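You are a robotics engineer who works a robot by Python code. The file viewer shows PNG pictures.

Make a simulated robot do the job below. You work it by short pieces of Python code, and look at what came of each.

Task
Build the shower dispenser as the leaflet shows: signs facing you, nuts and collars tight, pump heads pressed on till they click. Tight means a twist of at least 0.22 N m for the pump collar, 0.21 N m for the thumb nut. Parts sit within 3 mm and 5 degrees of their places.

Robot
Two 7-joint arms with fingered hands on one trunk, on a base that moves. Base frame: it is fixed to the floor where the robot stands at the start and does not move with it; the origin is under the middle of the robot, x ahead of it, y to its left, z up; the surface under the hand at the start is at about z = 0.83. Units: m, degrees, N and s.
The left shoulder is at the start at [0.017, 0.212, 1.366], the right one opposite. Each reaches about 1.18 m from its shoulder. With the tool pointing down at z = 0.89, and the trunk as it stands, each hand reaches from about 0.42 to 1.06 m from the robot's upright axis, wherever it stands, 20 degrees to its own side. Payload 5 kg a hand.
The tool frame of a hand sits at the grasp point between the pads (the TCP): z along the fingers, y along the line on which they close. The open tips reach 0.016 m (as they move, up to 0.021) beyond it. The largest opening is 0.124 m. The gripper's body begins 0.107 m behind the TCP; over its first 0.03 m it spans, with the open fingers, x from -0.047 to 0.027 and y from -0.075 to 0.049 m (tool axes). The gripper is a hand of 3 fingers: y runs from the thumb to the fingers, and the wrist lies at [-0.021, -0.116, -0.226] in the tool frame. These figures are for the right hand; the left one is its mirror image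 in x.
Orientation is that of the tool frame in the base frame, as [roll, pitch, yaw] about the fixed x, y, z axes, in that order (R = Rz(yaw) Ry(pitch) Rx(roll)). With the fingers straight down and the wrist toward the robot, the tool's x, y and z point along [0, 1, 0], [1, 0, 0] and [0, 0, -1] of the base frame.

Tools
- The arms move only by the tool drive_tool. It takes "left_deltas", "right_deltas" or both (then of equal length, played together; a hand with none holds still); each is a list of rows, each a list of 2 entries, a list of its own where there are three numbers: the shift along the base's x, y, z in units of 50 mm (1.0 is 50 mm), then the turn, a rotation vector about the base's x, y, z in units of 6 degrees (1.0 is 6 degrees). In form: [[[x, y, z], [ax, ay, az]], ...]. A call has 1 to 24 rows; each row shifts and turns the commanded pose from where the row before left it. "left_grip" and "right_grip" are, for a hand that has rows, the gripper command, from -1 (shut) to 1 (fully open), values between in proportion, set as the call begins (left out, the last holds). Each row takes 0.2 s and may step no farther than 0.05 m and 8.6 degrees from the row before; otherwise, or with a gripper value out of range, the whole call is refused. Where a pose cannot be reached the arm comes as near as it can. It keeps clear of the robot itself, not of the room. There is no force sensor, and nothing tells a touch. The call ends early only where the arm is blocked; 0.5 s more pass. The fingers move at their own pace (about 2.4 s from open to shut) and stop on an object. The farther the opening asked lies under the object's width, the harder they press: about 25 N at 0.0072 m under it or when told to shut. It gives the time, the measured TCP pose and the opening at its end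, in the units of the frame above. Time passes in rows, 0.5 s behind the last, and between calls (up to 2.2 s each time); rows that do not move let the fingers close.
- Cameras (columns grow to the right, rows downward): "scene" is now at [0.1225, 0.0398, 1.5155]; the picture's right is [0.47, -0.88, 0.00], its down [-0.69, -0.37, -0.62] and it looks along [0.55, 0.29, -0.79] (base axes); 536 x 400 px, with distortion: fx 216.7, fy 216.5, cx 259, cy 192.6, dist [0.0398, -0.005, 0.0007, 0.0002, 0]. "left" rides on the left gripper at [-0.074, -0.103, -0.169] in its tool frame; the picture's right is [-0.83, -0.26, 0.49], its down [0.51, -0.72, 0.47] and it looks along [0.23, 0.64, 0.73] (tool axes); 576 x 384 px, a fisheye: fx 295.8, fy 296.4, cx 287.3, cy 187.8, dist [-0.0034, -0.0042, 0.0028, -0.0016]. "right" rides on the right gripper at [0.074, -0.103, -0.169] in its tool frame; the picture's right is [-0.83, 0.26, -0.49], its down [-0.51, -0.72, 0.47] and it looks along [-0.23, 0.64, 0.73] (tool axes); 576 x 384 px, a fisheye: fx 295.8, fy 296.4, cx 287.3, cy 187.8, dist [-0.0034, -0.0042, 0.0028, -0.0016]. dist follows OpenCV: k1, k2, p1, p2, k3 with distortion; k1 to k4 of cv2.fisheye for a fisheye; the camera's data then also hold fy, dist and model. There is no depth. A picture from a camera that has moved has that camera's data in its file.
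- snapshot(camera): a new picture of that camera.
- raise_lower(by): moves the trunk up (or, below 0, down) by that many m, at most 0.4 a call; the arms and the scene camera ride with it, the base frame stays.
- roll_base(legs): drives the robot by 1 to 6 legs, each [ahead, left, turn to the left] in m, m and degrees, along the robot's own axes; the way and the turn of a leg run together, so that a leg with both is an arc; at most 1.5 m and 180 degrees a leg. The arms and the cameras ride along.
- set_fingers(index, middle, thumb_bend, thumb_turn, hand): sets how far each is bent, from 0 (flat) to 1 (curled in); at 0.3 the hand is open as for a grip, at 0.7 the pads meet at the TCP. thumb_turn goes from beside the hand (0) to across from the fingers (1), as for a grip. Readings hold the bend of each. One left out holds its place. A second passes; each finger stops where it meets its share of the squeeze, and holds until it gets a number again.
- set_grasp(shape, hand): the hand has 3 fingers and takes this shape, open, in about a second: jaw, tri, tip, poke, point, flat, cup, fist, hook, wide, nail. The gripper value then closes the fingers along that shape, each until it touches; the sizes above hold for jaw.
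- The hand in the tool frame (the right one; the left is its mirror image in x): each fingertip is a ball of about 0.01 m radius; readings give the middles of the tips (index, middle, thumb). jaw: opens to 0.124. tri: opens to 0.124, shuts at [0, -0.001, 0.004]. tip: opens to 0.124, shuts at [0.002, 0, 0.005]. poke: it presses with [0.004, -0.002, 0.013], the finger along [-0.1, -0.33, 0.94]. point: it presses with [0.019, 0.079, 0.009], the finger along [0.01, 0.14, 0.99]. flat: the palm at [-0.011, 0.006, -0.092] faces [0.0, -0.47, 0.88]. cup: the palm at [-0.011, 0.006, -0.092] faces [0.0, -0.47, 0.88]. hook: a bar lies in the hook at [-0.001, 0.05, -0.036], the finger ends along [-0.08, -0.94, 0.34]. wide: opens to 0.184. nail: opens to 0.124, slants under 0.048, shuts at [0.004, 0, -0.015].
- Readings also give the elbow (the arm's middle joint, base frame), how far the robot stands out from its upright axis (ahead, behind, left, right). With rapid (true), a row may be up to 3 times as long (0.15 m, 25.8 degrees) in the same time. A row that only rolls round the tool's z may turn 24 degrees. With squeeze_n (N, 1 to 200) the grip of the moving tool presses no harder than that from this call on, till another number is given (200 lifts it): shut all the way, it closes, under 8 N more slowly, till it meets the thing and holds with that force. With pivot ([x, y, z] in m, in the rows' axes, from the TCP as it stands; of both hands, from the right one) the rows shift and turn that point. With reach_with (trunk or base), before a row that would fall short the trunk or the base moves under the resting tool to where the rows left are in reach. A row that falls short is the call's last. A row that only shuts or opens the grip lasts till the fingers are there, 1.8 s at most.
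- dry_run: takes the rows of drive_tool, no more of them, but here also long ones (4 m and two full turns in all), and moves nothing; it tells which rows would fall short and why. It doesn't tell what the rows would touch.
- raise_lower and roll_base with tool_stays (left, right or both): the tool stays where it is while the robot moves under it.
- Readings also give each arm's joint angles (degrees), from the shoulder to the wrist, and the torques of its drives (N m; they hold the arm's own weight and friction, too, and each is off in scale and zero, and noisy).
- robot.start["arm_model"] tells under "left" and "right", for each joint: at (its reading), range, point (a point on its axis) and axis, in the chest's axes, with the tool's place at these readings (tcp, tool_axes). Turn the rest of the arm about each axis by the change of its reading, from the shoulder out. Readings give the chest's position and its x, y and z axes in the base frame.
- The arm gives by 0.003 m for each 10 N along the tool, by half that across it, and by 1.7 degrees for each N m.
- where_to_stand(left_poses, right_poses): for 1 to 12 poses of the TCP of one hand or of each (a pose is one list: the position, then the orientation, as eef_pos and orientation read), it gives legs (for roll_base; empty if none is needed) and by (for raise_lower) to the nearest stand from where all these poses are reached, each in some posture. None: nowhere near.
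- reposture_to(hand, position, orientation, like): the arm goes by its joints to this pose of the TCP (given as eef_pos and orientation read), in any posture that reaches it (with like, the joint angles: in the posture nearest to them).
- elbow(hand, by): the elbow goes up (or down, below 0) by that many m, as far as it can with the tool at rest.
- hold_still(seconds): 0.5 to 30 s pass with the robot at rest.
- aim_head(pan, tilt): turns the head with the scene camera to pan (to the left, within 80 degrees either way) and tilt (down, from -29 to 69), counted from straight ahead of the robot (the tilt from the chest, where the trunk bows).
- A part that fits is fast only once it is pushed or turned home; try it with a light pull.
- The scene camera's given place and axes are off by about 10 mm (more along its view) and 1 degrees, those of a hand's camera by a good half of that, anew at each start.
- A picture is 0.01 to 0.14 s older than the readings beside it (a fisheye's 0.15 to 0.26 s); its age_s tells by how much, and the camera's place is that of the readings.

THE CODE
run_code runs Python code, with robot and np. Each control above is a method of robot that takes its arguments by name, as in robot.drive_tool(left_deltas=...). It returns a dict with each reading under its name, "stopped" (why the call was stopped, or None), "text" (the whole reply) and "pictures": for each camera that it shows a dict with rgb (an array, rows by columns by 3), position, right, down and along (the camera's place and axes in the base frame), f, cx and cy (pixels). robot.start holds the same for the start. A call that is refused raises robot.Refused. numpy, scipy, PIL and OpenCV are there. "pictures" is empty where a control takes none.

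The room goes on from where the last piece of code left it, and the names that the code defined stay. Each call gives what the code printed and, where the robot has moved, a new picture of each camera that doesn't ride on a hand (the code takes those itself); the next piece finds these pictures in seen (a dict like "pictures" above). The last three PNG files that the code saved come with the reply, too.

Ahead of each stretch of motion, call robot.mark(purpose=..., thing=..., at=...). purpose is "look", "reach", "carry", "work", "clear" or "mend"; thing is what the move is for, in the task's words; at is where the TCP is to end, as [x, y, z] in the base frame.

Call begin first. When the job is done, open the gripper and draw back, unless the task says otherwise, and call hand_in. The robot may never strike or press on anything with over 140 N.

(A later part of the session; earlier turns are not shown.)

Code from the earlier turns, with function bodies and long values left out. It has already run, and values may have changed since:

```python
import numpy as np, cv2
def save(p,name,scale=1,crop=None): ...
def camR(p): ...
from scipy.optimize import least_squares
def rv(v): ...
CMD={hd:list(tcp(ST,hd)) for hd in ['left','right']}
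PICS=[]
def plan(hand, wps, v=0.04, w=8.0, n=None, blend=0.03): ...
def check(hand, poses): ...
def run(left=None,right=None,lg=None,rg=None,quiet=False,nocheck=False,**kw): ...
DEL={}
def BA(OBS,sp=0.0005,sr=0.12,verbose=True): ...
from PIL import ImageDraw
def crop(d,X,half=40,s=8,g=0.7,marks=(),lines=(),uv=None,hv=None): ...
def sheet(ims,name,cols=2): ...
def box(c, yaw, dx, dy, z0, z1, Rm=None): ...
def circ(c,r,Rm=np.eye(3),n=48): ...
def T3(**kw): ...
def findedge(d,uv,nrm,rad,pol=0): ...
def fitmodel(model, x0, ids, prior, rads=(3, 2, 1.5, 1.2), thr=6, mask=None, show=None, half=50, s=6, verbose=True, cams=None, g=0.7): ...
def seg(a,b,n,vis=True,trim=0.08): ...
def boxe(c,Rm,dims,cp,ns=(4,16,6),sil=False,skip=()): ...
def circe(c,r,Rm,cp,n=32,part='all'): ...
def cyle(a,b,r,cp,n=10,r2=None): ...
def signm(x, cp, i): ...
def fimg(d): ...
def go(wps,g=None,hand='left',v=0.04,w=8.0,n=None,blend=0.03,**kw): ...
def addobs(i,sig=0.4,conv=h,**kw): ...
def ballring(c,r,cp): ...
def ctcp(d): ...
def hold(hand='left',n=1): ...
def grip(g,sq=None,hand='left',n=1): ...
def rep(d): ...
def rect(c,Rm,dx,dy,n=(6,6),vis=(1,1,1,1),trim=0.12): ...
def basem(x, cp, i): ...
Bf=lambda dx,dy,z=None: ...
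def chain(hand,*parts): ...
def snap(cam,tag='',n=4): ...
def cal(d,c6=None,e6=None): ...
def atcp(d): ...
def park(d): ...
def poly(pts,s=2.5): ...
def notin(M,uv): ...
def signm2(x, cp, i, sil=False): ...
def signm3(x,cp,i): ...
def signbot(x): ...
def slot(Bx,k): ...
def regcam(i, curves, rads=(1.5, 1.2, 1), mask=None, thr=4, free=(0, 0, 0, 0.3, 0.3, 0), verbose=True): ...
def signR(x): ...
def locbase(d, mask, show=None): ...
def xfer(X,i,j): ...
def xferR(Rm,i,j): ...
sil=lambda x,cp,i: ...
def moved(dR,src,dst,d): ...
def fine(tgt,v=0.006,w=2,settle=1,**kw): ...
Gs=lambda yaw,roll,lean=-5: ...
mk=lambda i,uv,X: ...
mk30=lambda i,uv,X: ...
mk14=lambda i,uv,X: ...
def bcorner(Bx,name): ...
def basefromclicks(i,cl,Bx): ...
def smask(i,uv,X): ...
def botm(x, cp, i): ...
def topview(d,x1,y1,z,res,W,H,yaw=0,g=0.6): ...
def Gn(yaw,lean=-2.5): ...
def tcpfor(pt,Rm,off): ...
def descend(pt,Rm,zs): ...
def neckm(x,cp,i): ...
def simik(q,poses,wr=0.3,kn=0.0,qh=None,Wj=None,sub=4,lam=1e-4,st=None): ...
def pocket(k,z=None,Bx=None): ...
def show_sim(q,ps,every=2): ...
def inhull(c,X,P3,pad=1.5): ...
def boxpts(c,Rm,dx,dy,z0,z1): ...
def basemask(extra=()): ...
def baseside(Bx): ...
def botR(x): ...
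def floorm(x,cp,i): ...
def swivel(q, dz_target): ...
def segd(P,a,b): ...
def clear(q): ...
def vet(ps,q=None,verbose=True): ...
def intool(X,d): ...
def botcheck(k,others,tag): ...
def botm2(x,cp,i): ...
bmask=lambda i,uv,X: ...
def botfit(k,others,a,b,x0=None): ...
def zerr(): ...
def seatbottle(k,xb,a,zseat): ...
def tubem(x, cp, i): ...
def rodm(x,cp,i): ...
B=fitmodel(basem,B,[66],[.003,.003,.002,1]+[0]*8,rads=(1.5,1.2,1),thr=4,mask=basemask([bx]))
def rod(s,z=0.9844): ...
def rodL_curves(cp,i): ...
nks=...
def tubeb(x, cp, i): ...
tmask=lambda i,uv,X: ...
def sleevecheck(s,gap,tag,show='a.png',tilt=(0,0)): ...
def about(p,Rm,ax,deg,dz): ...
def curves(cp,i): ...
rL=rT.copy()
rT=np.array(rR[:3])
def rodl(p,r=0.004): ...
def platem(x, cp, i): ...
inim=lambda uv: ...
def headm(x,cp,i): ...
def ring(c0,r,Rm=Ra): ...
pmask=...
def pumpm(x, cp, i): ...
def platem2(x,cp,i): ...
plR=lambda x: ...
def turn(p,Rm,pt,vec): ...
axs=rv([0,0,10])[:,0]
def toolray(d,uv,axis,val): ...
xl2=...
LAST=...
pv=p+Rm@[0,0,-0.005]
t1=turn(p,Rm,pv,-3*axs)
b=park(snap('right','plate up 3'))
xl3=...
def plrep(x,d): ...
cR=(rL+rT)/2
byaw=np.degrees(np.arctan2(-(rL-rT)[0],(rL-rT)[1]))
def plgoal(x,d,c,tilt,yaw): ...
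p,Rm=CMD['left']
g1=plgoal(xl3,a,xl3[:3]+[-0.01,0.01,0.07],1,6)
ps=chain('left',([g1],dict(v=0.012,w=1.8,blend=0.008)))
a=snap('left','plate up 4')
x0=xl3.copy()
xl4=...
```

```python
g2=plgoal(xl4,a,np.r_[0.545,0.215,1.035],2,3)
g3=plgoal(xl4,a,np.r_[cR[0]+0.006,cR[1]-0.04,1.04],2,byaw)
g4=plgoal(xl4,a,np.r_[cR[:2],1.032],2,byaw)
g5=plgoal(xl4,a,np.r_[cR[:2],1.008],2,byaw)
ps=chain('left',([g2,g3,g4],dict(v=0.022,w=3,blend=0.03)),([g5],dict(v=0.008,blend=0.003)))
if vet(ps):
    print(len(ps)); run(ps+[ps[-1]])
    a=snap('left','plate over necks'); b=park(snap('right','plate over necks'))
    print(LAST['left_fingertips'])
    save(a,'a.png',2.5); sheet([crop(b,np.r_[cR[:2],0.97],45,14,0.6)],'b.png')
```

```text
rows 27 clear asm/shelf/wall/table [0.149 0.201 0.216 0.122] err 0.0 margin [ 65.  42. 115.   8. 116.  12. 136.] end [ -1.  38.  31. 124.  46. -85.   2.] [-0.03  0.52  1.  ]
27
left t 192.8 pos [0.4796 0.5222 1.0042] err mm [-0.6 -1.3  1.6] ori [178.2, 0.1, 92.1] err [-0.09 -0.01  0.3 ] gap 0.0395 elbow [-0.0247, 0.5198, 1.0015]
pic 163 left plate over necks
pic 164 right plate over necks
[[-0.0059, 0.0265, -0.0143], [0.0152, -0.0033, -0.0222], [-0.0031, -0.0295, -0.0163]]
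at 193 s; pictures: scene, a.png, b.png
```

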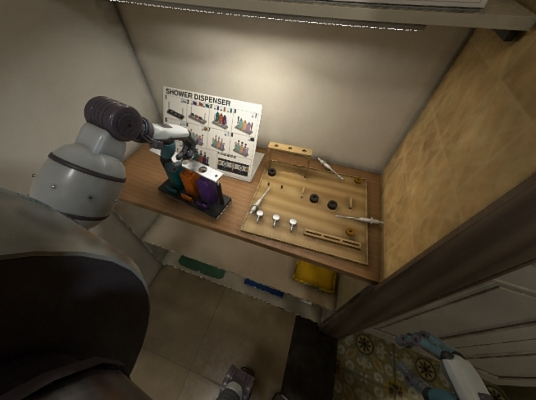

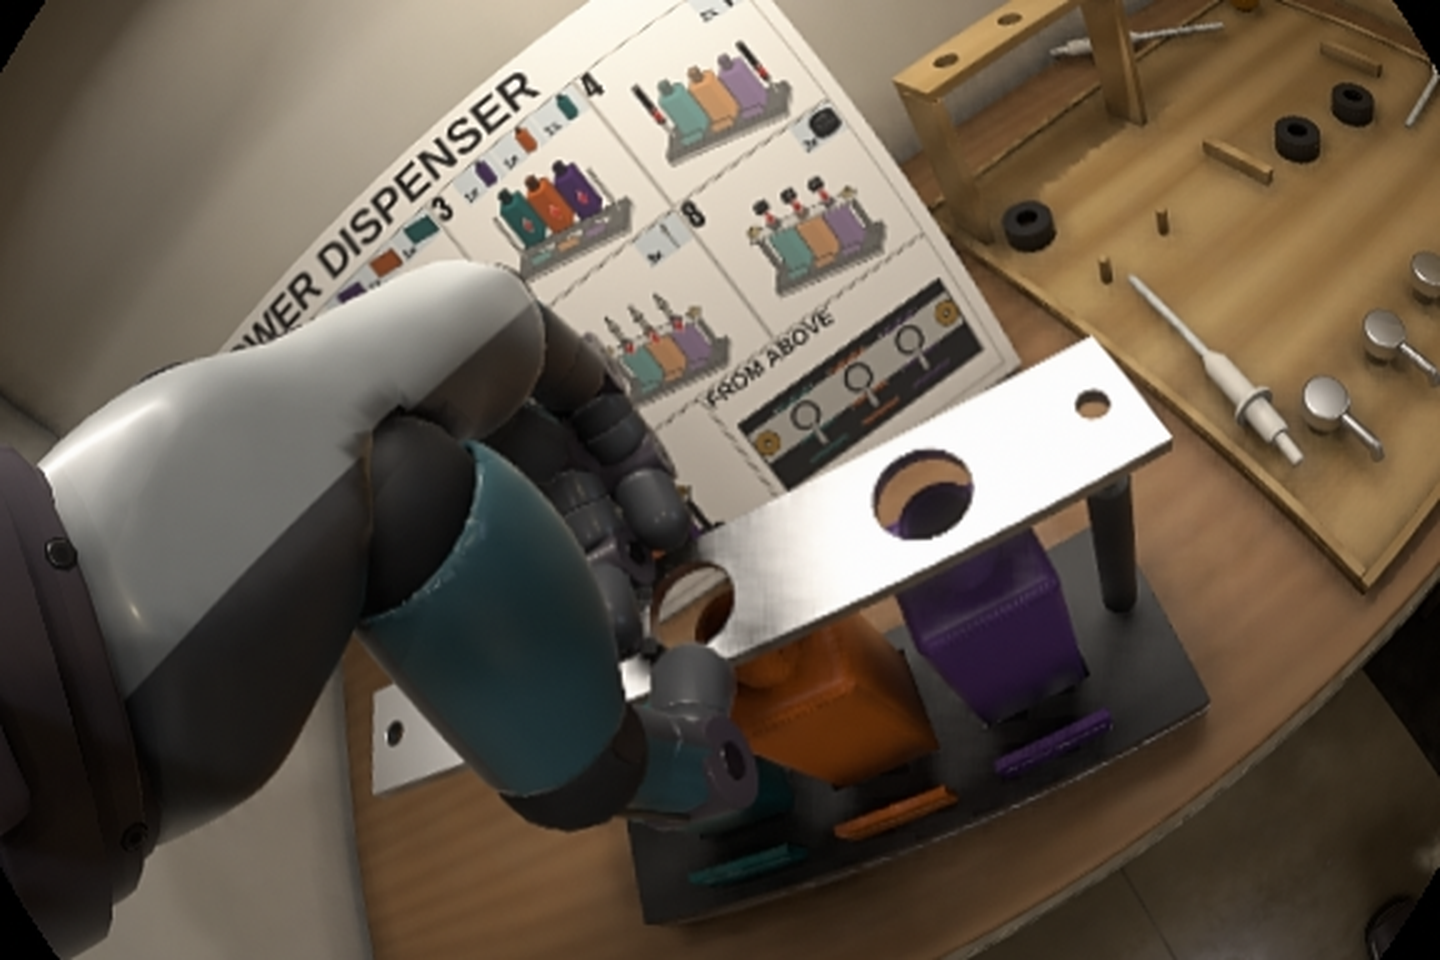

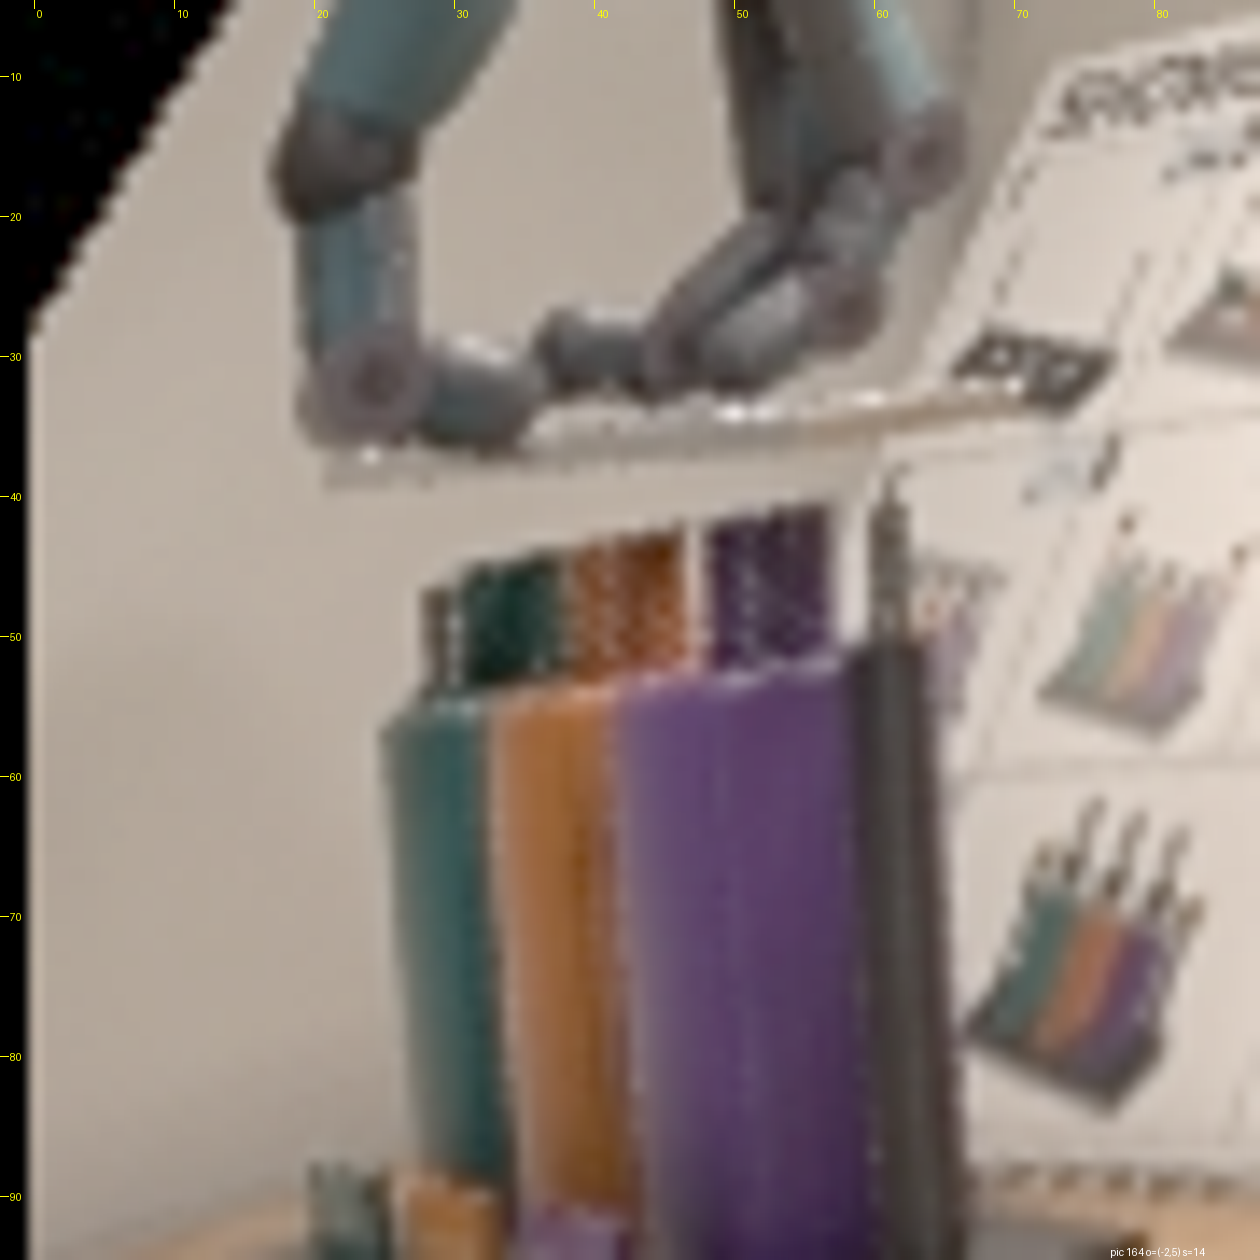

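```python
HM5=poly([(0,0),(560,230),(690,480),(720,540),(640,600),(660,640),(745,640),(770,830),(500,840),(350,660),(300,760),(0,960)])
def plhull(x):
    Rm=plR(x); return np.array([x[:3]+Rm@[sx*0.0225,sy*0.14,sz] for sx in(-1,1) for sy in(-1,1) for sz in(0.001,-0.005)])
def thruhole(c,X,x,k,r=0.0128):
    # is X seen through hole k of plate x
    Rm=plR(x); o=Rm.T@(c['position']-x[:3]); Y=(X-x[:3])@Rm; ok=np.ones(len(X),bool)
    for z in (0,-0.004):
        t=(z-o[2])/(Y[:,2]-o[2]); Q=o+t[:,None]*(Y-o); ok&=(np.hypot(Q[:,0],Q[:,1]-k*0.072)<r)|(Y[:,2]>z)
    return ok
def platecheck(x0,tag,show='a.png',pic=None):
    a=pic or snap('left',tag)
    x=fitmodel(platem2,x0,[a['id']],[.003,.003,.003,3,3,2,0,0,0,0,0,0],rads=(4,3,2,1.2),mask=pmask,verbose=False)
    def curves(cp,i):
        Rm=rv([0,0,B[3]]); L=rect(np.array(B[:3])+Rm@[B[6],0,0],Rm,B[5],B[4],(20,50),trim=0.03)
        L+=cyle(np.r_[rT[:2],B[2]+0.003],np.r_[rT[:2],0.96],0.0076,cp,24)+[circe(np.r_[rT[:2],B[2]],0.0076,np.eye(3),cp,16,'near')]
        L+=[circe(nks[2][:3],0.0095,np.eye(3),cp,48),circe(nks[2][:3],0.0124,np.eye(3),cp,48,'far'),circe(nks[1][:3],0.0095,np.eye(3),cp,48),circe(nks[1][:3],0.0124,np.eye(3),cp,48,'far')]
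        return L
    def mask(i,uv,X):
        c=cal(PICS[i]); Rm=rv([0,0,B[3]]); ok=notin(HM5,uv)&inim(uv)
        ok&=~inhull(c,X,plhull(x))|thruhole(c,X,x,-1)|thruhole(c,X,x,0)
        low=X[:,2]<0.8576
        for k in(-1,0,1): ok&=~(low&inhull(c,X,boxpts(pocket(k,B[2]),Rm,0.052,0.052,0,0.106)))&~(low&inhull(c,X,boxpts(slot(B,k),Rm,0.008,0.054,0,0.023)))
        ok&=~(low&(np.hypot(*(X[:,:2]-rT[:2]).T)>0.009)&inhull(c,X,boxpts(np.r_[rT[:2],B[2]],Rm,0.017,0.017,0,0.11)))
        platecheck.pts=uv[ok]; return ok
    c0=cal(a); regcam(a['id'],curves,rads=(2.5,1.5,1),mask=mask,free=(.001,.001,.0007,.15,.15,.15)); c1=cal(a)
    D=camR(c1)@camR(c0).T; x[:3]=c1['position']+D@(x[:3]-c0['position'])
    x=fitmodel(platem2,x,[a['id']],[.003,.003,.003,3,3,2,0,0,0,0,0,0],rads=(2,1.2),mask=pmask,verbose=False)
    Rm=plR(x); print('plate',x[:6])
    for nm,y,t in (('rodR',-0.1251,rT),('purple',-0.072,nks[2]),('orange',0,nks[1]),('teal',0.072,nks[0]),('rodL',0.1251,rL)):
        q=x[:3]+Rm@[0,y,-0.004]; print(nm,'hole-peg mm',np.round((q[:2]-t[:2])*1000,1),'under z',q[2].round(4))
    im=crop(a,None,190,4,0.7,uv=np.array([315,240]),hv=130); dr=ImageDraw.Draw(im)
    for q,col in [(q,(0,255,0)) for q in platecheck.pts]+[(q,(255,0,0)) for q in fitmodel.M[a['id']][1]]:
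        u,v=(q[0]-125+.5)*4-.5,(q[1]-110+.5)*4-.5; dr.ellipse([u-1,v-1,u+1,v+1],fill=col)
    im.save(show); return a,x
x0=xl4.copy(); x0[:6]=np.r_[cR[:2],1.008,2,0,byaw]
a,xk=platecheck(x0,'',pic=PICS[163])
```

```text
reg 163 [-0.0002 -0.0012 -0.0011  0.3468 -0.4246  0.0981] n 184 med 0.30104432548293486
plate [ 0.48    0.5176  1.0088  3.1087  0.0317 -0.3473]
rodR hole-peg mm [0.3 0.4] under z 0.998
purple hole-peg mm [-0.6  0.2] under z 1.0009
orange hole-peg mm [-0.  1.] under z 1.0048
teal hole-peg mm [-0.8  0.5] under z 1.0087
rodL hole-peg mm [-0.7  0.1] under z 1.0116
at 193 s; pictures: a.png
```

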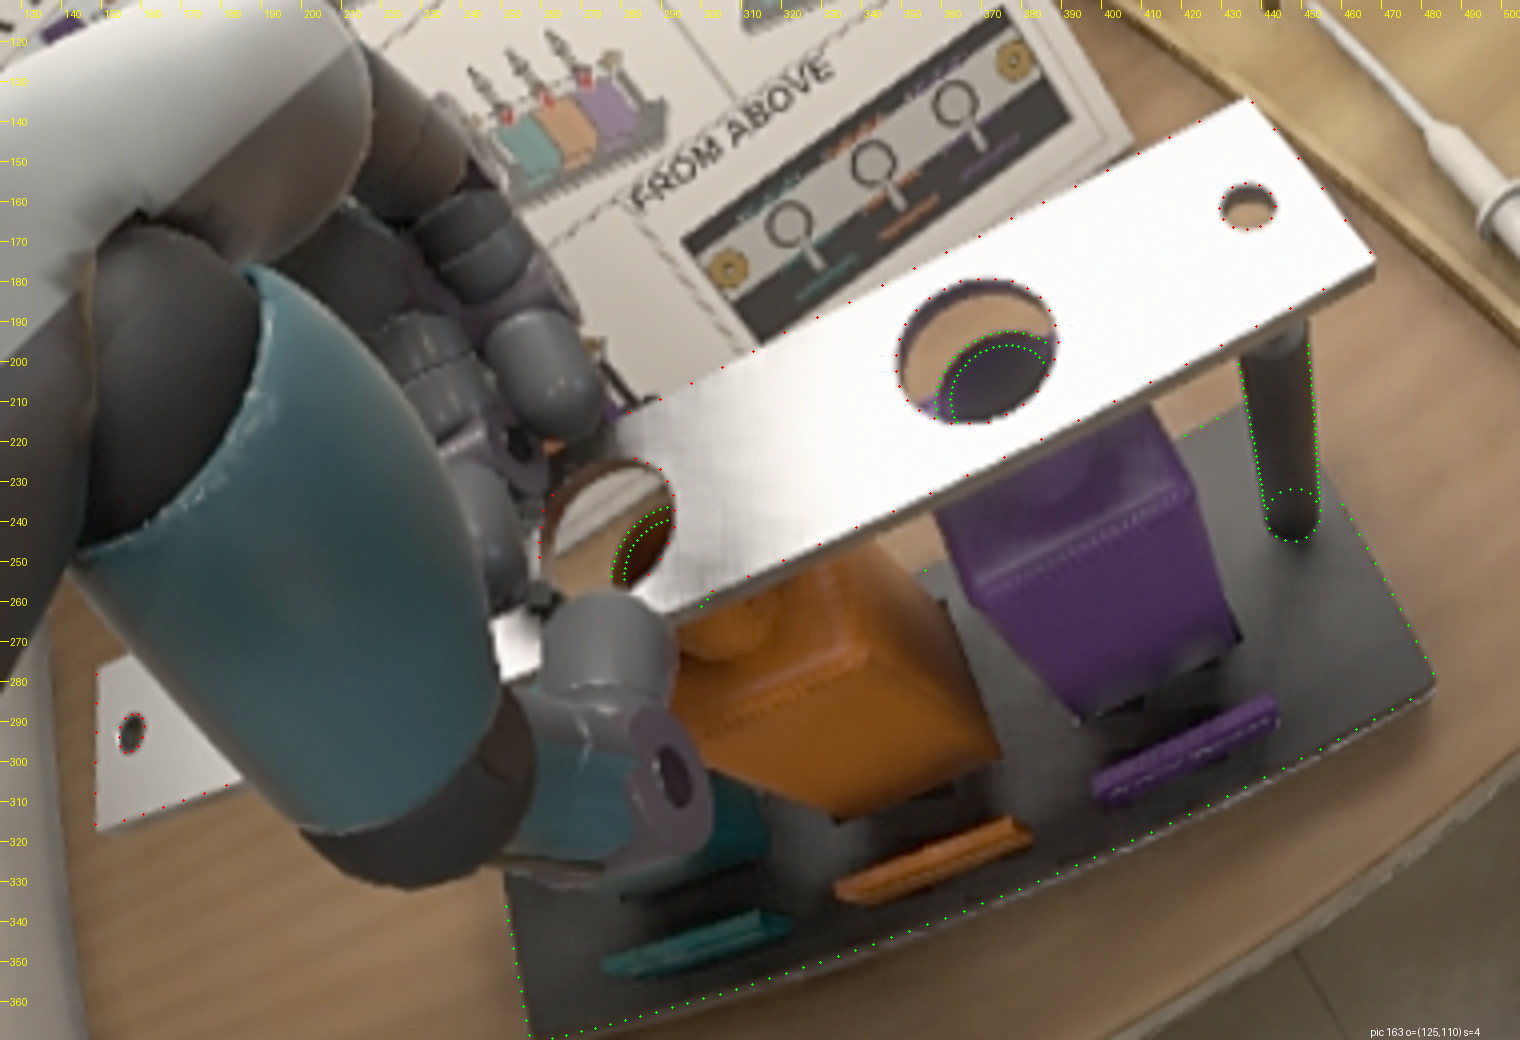

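```python
def shift(i,j,box):
    A=PICS[i]['rgb'].astype(np.float32).mean(2); Bm=PICS[j]['rgb'].astype(np.float32).mean(2)
    u0,v0,u1,v1=box; from scipy.ndimage import map_coordinates, gaussian_filter
    A=gaussian_filter(A,0.6); Bm=gaussian_filter(Bm,0.6)
    V,U=np.mgrid[v0:v1,u0:u1]; a_=A[v0:v1,u0:u1]
    f=lambda y:(map_coordinates(Bm,[V+y[1],U+y[0]],order=3,mode='nearest')*y[2]+y[3]-a_).ravel()
    return least_squares(f,[0,0,1,0],loss='soft_l1',f_scale=2).x[:2]
for j in (99,101,104,110,130,132,164):
    print(j,'base L',shift(95,j,(10,88,26,108)).round(2),'base R',shift(95,j,(68,90,84,106)).round(2),'base front',shift(95,j,(36,100,56,114)).round(2),'bg',shift(95,j,(60,108,100,126)).round(2),shift(95,j,(150,190,240,230)).round(2))
```

```text
99 base L [-0.  0.] base R [-0. -0.] base front [-0.    0.01] bg [0.   0.01] [-0. -0.]
101 base L [-0.01 -0.09] base R [-0.13 -0.19] base front [0. 0.] bg [-0.01 -0.15] [ 0.01 -0.13]
104 base L [-0.   -0.02] base R [0.   0.06] base front [ 0.01 -0.06] bg [0.01 0.12] [-0.03  0.  ]
110 base L [-0.   -0.03] base R [0.1  0.07] base front [0.   0.11] bg [-0.    0.06] [0.02 0.05]
130 base L [ 0.03 -0.08] base R [ 0.   -0.07] base front [-0.   -0.09] bg [ 0.   -0.02] [ 0. -0.]
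132 base L [ 0.03 -0.05] base R [-0.01  0.01] base front [ 0.   -0.06] bg [0. 0.] [-0.   -0.03]
164 base L [ 0.01 -0.09] base R [-0.02 -0.03] base front [ 0. -0.] bg [-0.  0.] [0. 0.]
at 193 s; pictures: none, as the robot has not moved
```

```python
tg=plgoal(xk,a,np.r_[cR[0],cR[1]-0.0002,0.9975],1.2,byaw); print(tg[0]-CMD['left'][0])
ps=chain('left',([(tg[0]+[0,0,0.004],tg[1])],dict(v=0.004,w=1,blend=0.0005)),([tg],dict(v=0.002,blend=0.0005)))
run(ps+[ps[-1]])
x0=xk.copy(); x0[:6]=np.r_[cR[:2],0.9975,1.2,0,byaw]
a,xk=platecheck(x0,'plate close')
b=park(snap('right','plate close'))
Rm_=plR(xk)
def circ3(c,r): return [np.array(c[:3])+r*np.array([np.cos(u),np.sin(u),0]) for u in np.linspace(0,6.3,40)]
sheet([crop(a,rT+[0,0,0.008],16,20,0.6,lines=[circ3(rT+[0,0,0.0026],0.0035)]),crop(a,nks[2][:3],27,12,0.6),crop(a,nks[1][:3],27,12,0.6),crop(b,np.r_[cR[:2],0.98],32,10,0.6)],'b.png')
```

```text
[ 0.0002 -0.0004 -0.0114]
left t 194.3 pos [0.4795 0.5228 0.9929] err mm [-0.9 -0.3  1.7] ori [178.1, 1.9, 91.6] err [ 0.02 -0.14  0.03] gap 0.0395 elbow [-0.0303, 0.5159, 0.9957]
pic 165 left plate close
reg 165 [-0.0015 -0.0008 -0.0017  0.6798 -0.5019  0.0101] n 218 med 0.2684357239905714
plate [ 0.4798  0.5182  0.9975  1.3084 -0.3936 -0.8804]
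rodR hole-peg mm [-1.   0.8] under z 0.9906
purple hole-peg mm [-1.4  0.7] under z 0.9919
orange hole-peg mm [-0.2  1.5] under z 0.9935
teal hole-peg mm [-0.3  1.1] under z 0.9951
rodL hole-peg mm [0.3 0.8] under z 0.9964
pic 166 right plate close
at 194 s; pictures: scene, a.png, b.png
```

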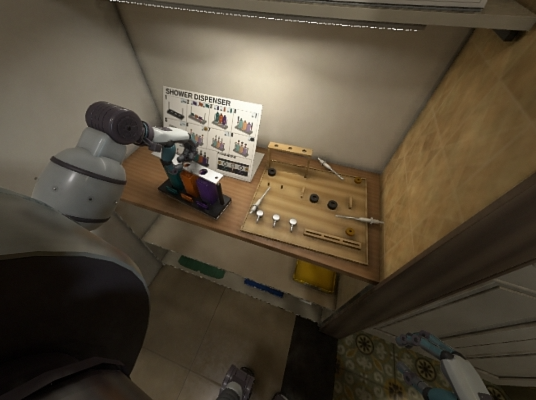

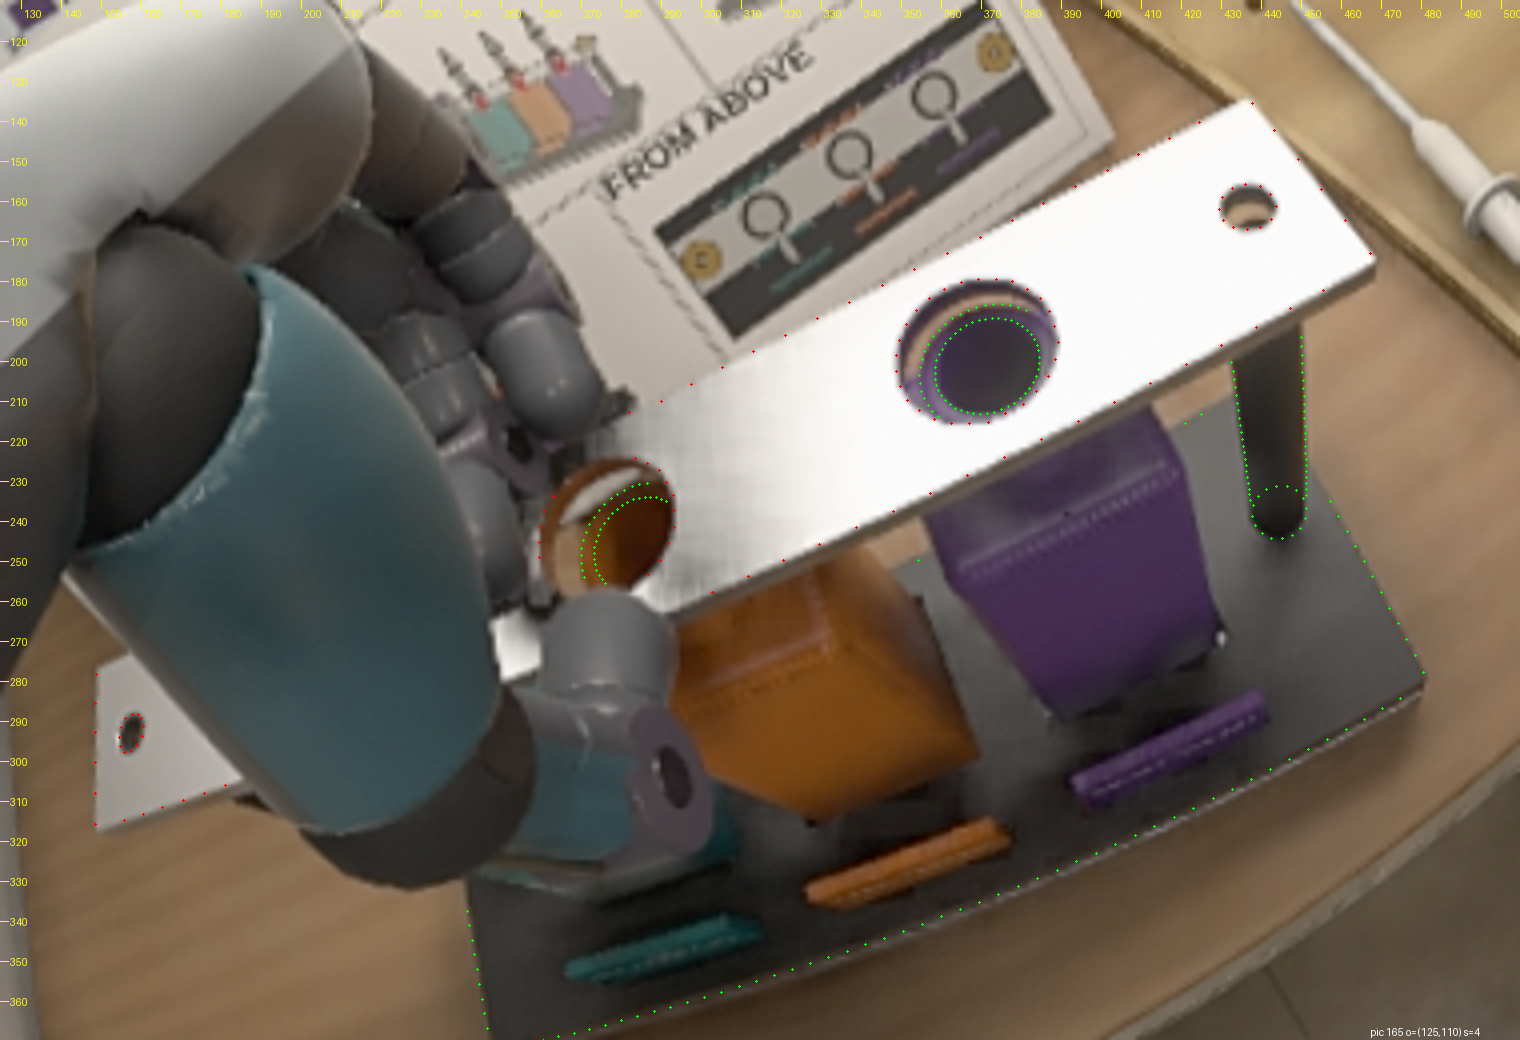

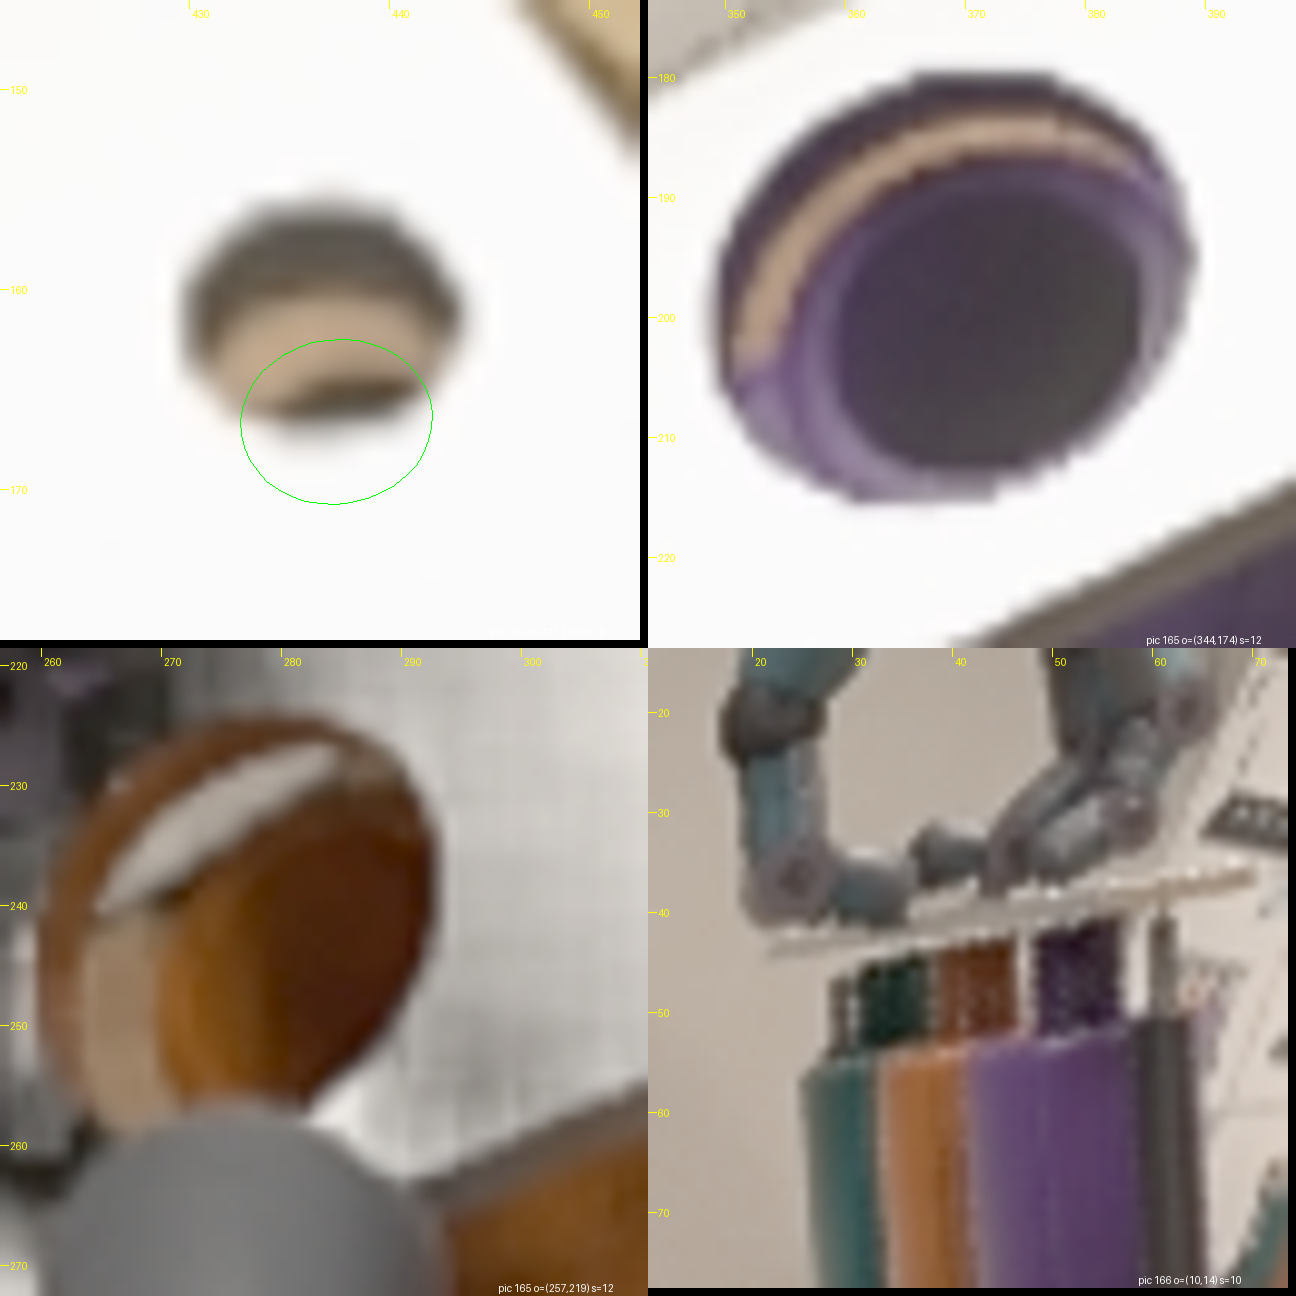

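```python
def plwire(x):
    Rm=plR(x); c=lambda sx,sy,sz:x[:3]+Rm@[sx*0.0209,sy*0.1388,sz]
    return [[c(-1,1,z),c(-1,-1,z),c(1,-1,z)] for z in (0,-0.004)]+[[c(-1,-1,0),c(-1,-1,-0.004)],[c(1,-1,0),c(1,-1,-0.004)],[c(-1,1,0),c(-1,1,-0.004)]]
def plrel(x):
    Rm=plR(x); print('plate',x[:6])
    for nm,y,t in (('rodR',-0.1251,rT),('purple',-0.072,nks[2]),('orange',0,nks[1]),('teal',0.072,nks[0]),('rodL',0.1251,rL)):
        q=x[:3]+Rm@[0,y,-0.004]; print('  ',nm,'hole-peg mm',np.round((q[:2]-t[:2])*1000,1),'under z',q[2].round(4))
def platecheck2(a,x0,free=(.001,.001,.0006,.03,.03,.03)):
    DEL[a['id']]=np.zeros(6)
    x=fitmodel(platem2,x0,[a['id']],[.003,.003,.003,3,3,2,0,0,0,0,0,0],rads=(3,2,1.2),mask=pmask,verbose=False)
    print('unregistered',x[:6])
    def curves(cp,i):
        L=cyle(np.r_[rT[:2],B[2]+0.003],np.r_[rT[:2],0.96],0.0076,cp,12)
        L+=[circe(nks[2][:3],0.0095,np.eye(3),cp,48),circe(nks[2][:3],0.0124,np.eye(3),cp,48,'far'),circe(nks[1][:3],0.0124,np.eye(3),cp,48,'far')]
        return L
    def mask(i,uv,X):
        c=cal(PICS[i]); ok=notin(HM5,uv)&inim(uv)
        return ok&(~inhull(c,X,plhull(x))|thruhole(c,X,x,-1)|thruhole(c,X,x,0))
    c0=cal(a); regcam(a['id'],curves,rads=(2.5,1.5,1),mask=mask,free=free); c1=cal(a)
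    D=camR(c1)@camR(c0).T; x[:3]=c1['position']+D@(x[:3]-c0['position'])
    x=fitmodel(platem2,x,[a['id']],[.003,.003,.003,3,3,2,0,0,0,0,0,0],rads=(2,1.2),mask=pmask,verbose=False)
    plrel(x); return x
xk2=platecheck2(a,xk)
regcam(b['id'],baseside(B),verbose=False)
sheet([crop(b,np.r_[cR[:2]+[0,-0.03],0.99],32,22,0.9,hv=16,lines=plwire(xk2)+[circ3(rT+[0,0,0.0026],0.004),circ3(nks[2],0.0124)]),crop(b,np.r_[cR[:2]+[0,-0.03],0.99],32,22,0.9,hv=16)],'b.png',cols=1)
```

```text
unregistered [ 0.4788  0.5186  0.9973  1.0777  0.4044 -0.8262]
reg 165 [ 0.0017 -0.0002 -0.001  -0.0026  0.003  -0.0142] n 100 med 0.2010133947244951
plate [ 0.4806  0.5184  0.9963  1.0675  0.406  -0.8159]
   rodR hole-peg mm [-0.1  0.9] under z 0.99
   purple hole-peg mm [-0.6  0.8] under z 0.991
   orange hole-peg mm [0.5 1.6] under z 0.9923
   teal hole-peg mm [0.4 1.3] under z 0.9937
   rodL hole-peg mm [0.9 1. ] under z 0.9947
at 194 s; pictures: b.png
```

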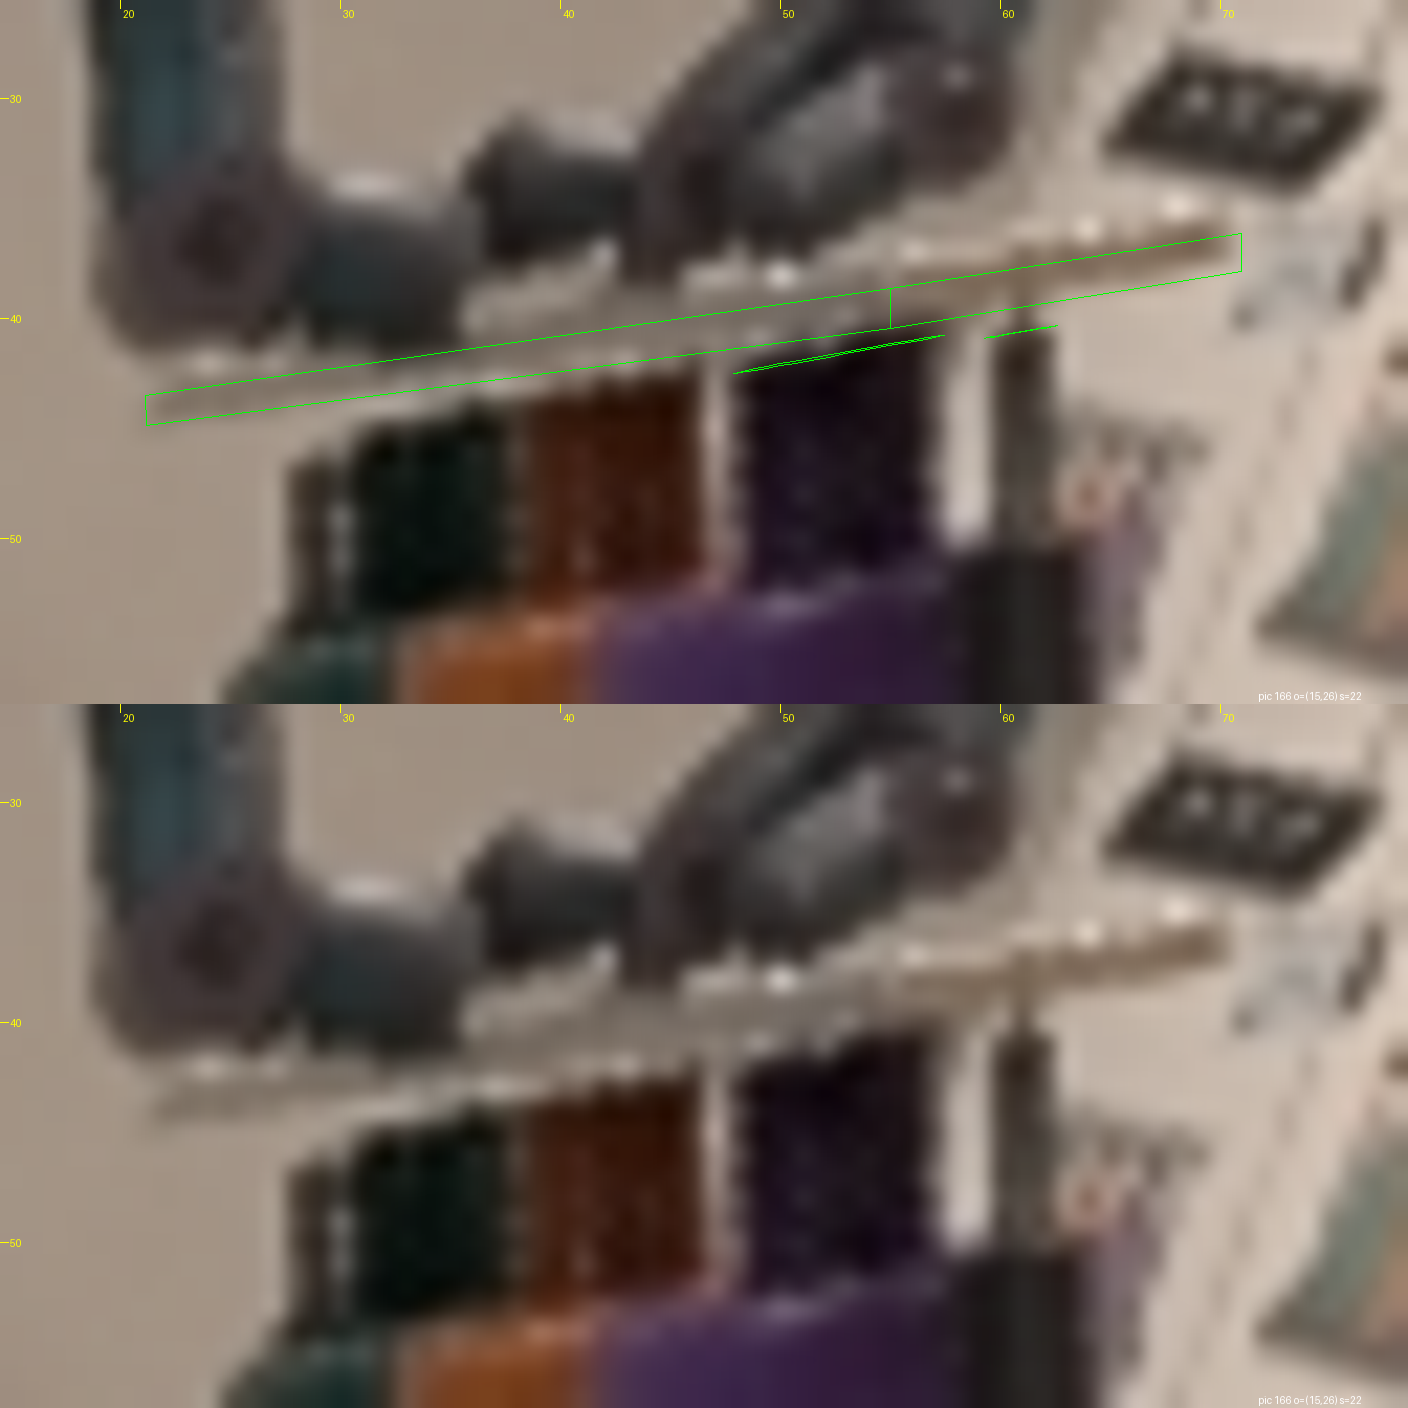

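```python
p,Rm=CMD['left']; pv=p+Rm@[-0.0037,0,-0.005]
t1=turn(p,Rm,pv,[0,0,0.2]); q=t1[0]+[0.0001,-0.0009,0]
ps=[(q+[0,0,z],t1[1]) for z in (-0.001,-0.0025,-0.004,-0.0055,-0.007,-0.007)]
run(ps); print(LAST['left_fingertips'])
a=snap('left','plate entering'); b=park(snap('right','plate entering'))
x0=xk2.copy(); x0[2]-=0.006
xk2=platecheck2(a,x0)
sheet([crop(a,rT+[0,0,0.004],16,20,0.6),crop(a,nks[2][:3],27,12,0.6),crop(a,rL+[0,0,0.004],16,20,0.6),crop(b,np.r_[cR[:2],0.98],32,10,0.8)],'b.png')
```

```text
left t 195.6 pos [0.4815 0.5216 0.9859] err mm [ 1.  -0.6  1.7] ori [178.1, 1.9, 91.6] err [ 0.02 -0.14 -0.17] gap 0.0395 elbow [-0.0303, 0.5129, 0.9923]
[[-0.0059, 0.0265, -0.0143], [0.0152, -0.0033, -0.0222], [-0.0031, -0.0295, -0.0163]]
pic 167 left plate entering
pic 168 right plate entering
unregistered [ 0.4813  0.5182  0.9903  1.2398  0.0918 -0.7667]
reg 167 [-0.0003 -0.0008 -0.0011 -0.0009 -0.0128 -0.3127] n 105 med 0.11014444177697301
plate [ 0.4809  0.5173  0.9891  1.0476  0.0001 -0.5335]
   rodR hole-peg mm [ 0.8 -0.2] under z 0.9828
   purple hole-peg mm [ 0.1 -0.3] under z 0.9838
   orange hole-peg mm [0.9 0.6] under z 0.9851
   teal hole-peg mm [0.4 0.2] under z 0.9864
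   rodL hole-peg mm [ 0.7 -0.1] under z 0.9874
at 196 s; pictures: scene, b.png
```

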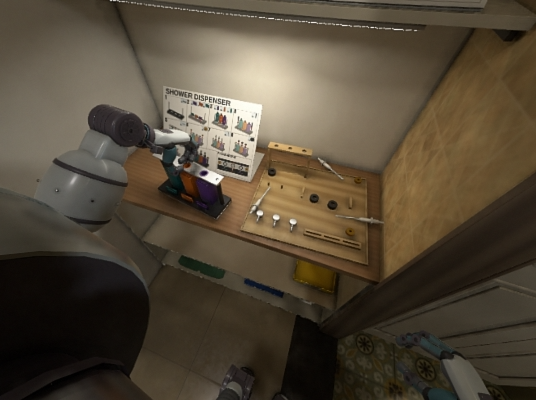

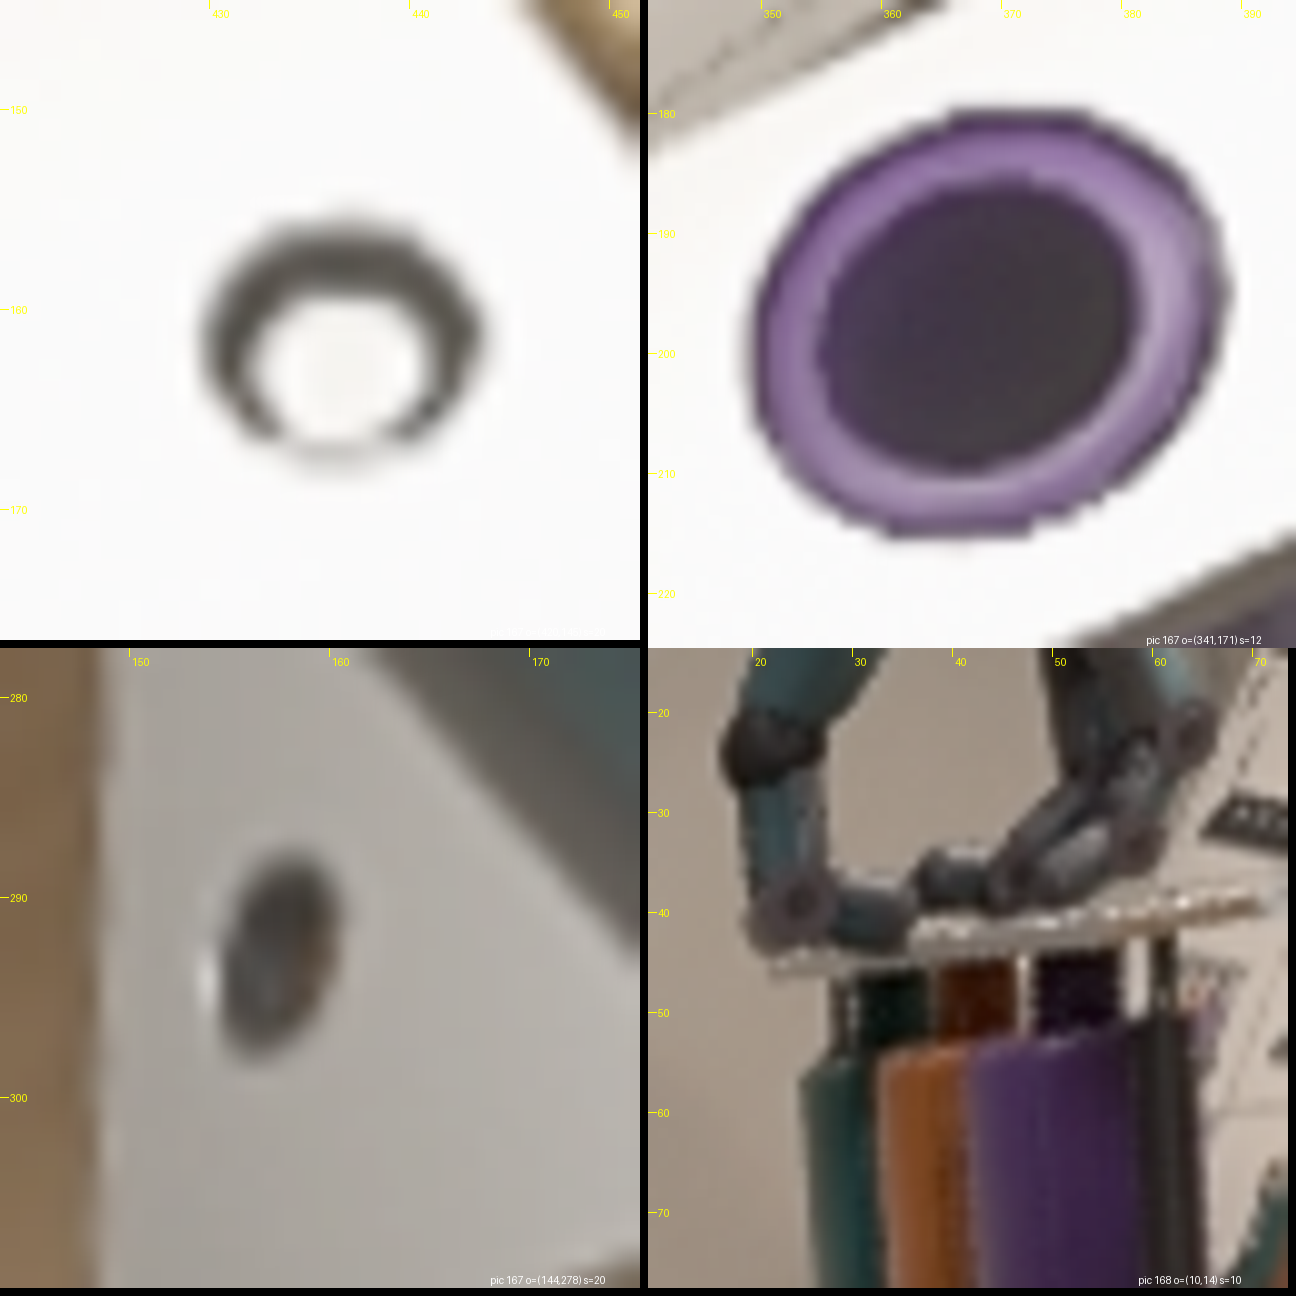

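```python
p,Rm=CMD['left']
ps=[(p+[-0.0003,0,z],Rm) for z in (-0.0012,-0.0025,-0.0038,-0.0038)]
run(ps); print(LAST['left_fingertips'])
a=snap('left','plate entering 2'); b=park(snap('right','plate entering 2'))
x0=xk2.copy(); x0[2]-=0.0036
xk2=platecheck2(a,x0)
sheet([crop(a,rT+[0,0,0.004],16,20,0.6),crop(a,nks[1][:3],40,8,0.6),crop(a,rL+[0,0,0.004],16,20,0.6),crop(b,np.r_[cR[:2],0.98],32,10,0.8)],'b.png')
```

```text
left t 196.5 pos [0.4812 0.5211 0.9818] err mm [ 1.  -1.1  1.4] ori [178.1, 1.9, 91.6] err [ 0.02 -0.14 -0.17] gap 0.0395 elbow [-0.0325, 0.511, 0.993]
[[-0.0059, 0.0265, -0.0143], [0.0152, -0.0033, -0.0222], [-0.0031, -0.0295, -0.0163]]
pic 169 left plate entering 2
pic 170 right plate entering 2
unregistered [ 0.4801  0.5173  0.9865  1.0261 -0.0626 -0.7567]
reg 169 [ 0.0004  0.0001 -0.0003  0.0021 -0.0047  0.0031] n 97 med 0.1091261769051976
plate [ 0.4805  0.5174  0.9862  1.0231 -0.0493 -0.7617]
   rodR hole-peg mm [-0.1 -0.1] under z 0.98
   purple hole-peg mm [-0.6 -0.2] under z 0.9809
   orange hole-peg mm [0.5 0.6] under z 0.9822
   teal hole-peg mm [0.3 0.3] under z 0.9835
   rodL hole-peg mm [ 0.8 -0. ] under z 0.9845
at 197 s; pictures: scene, b.png
```

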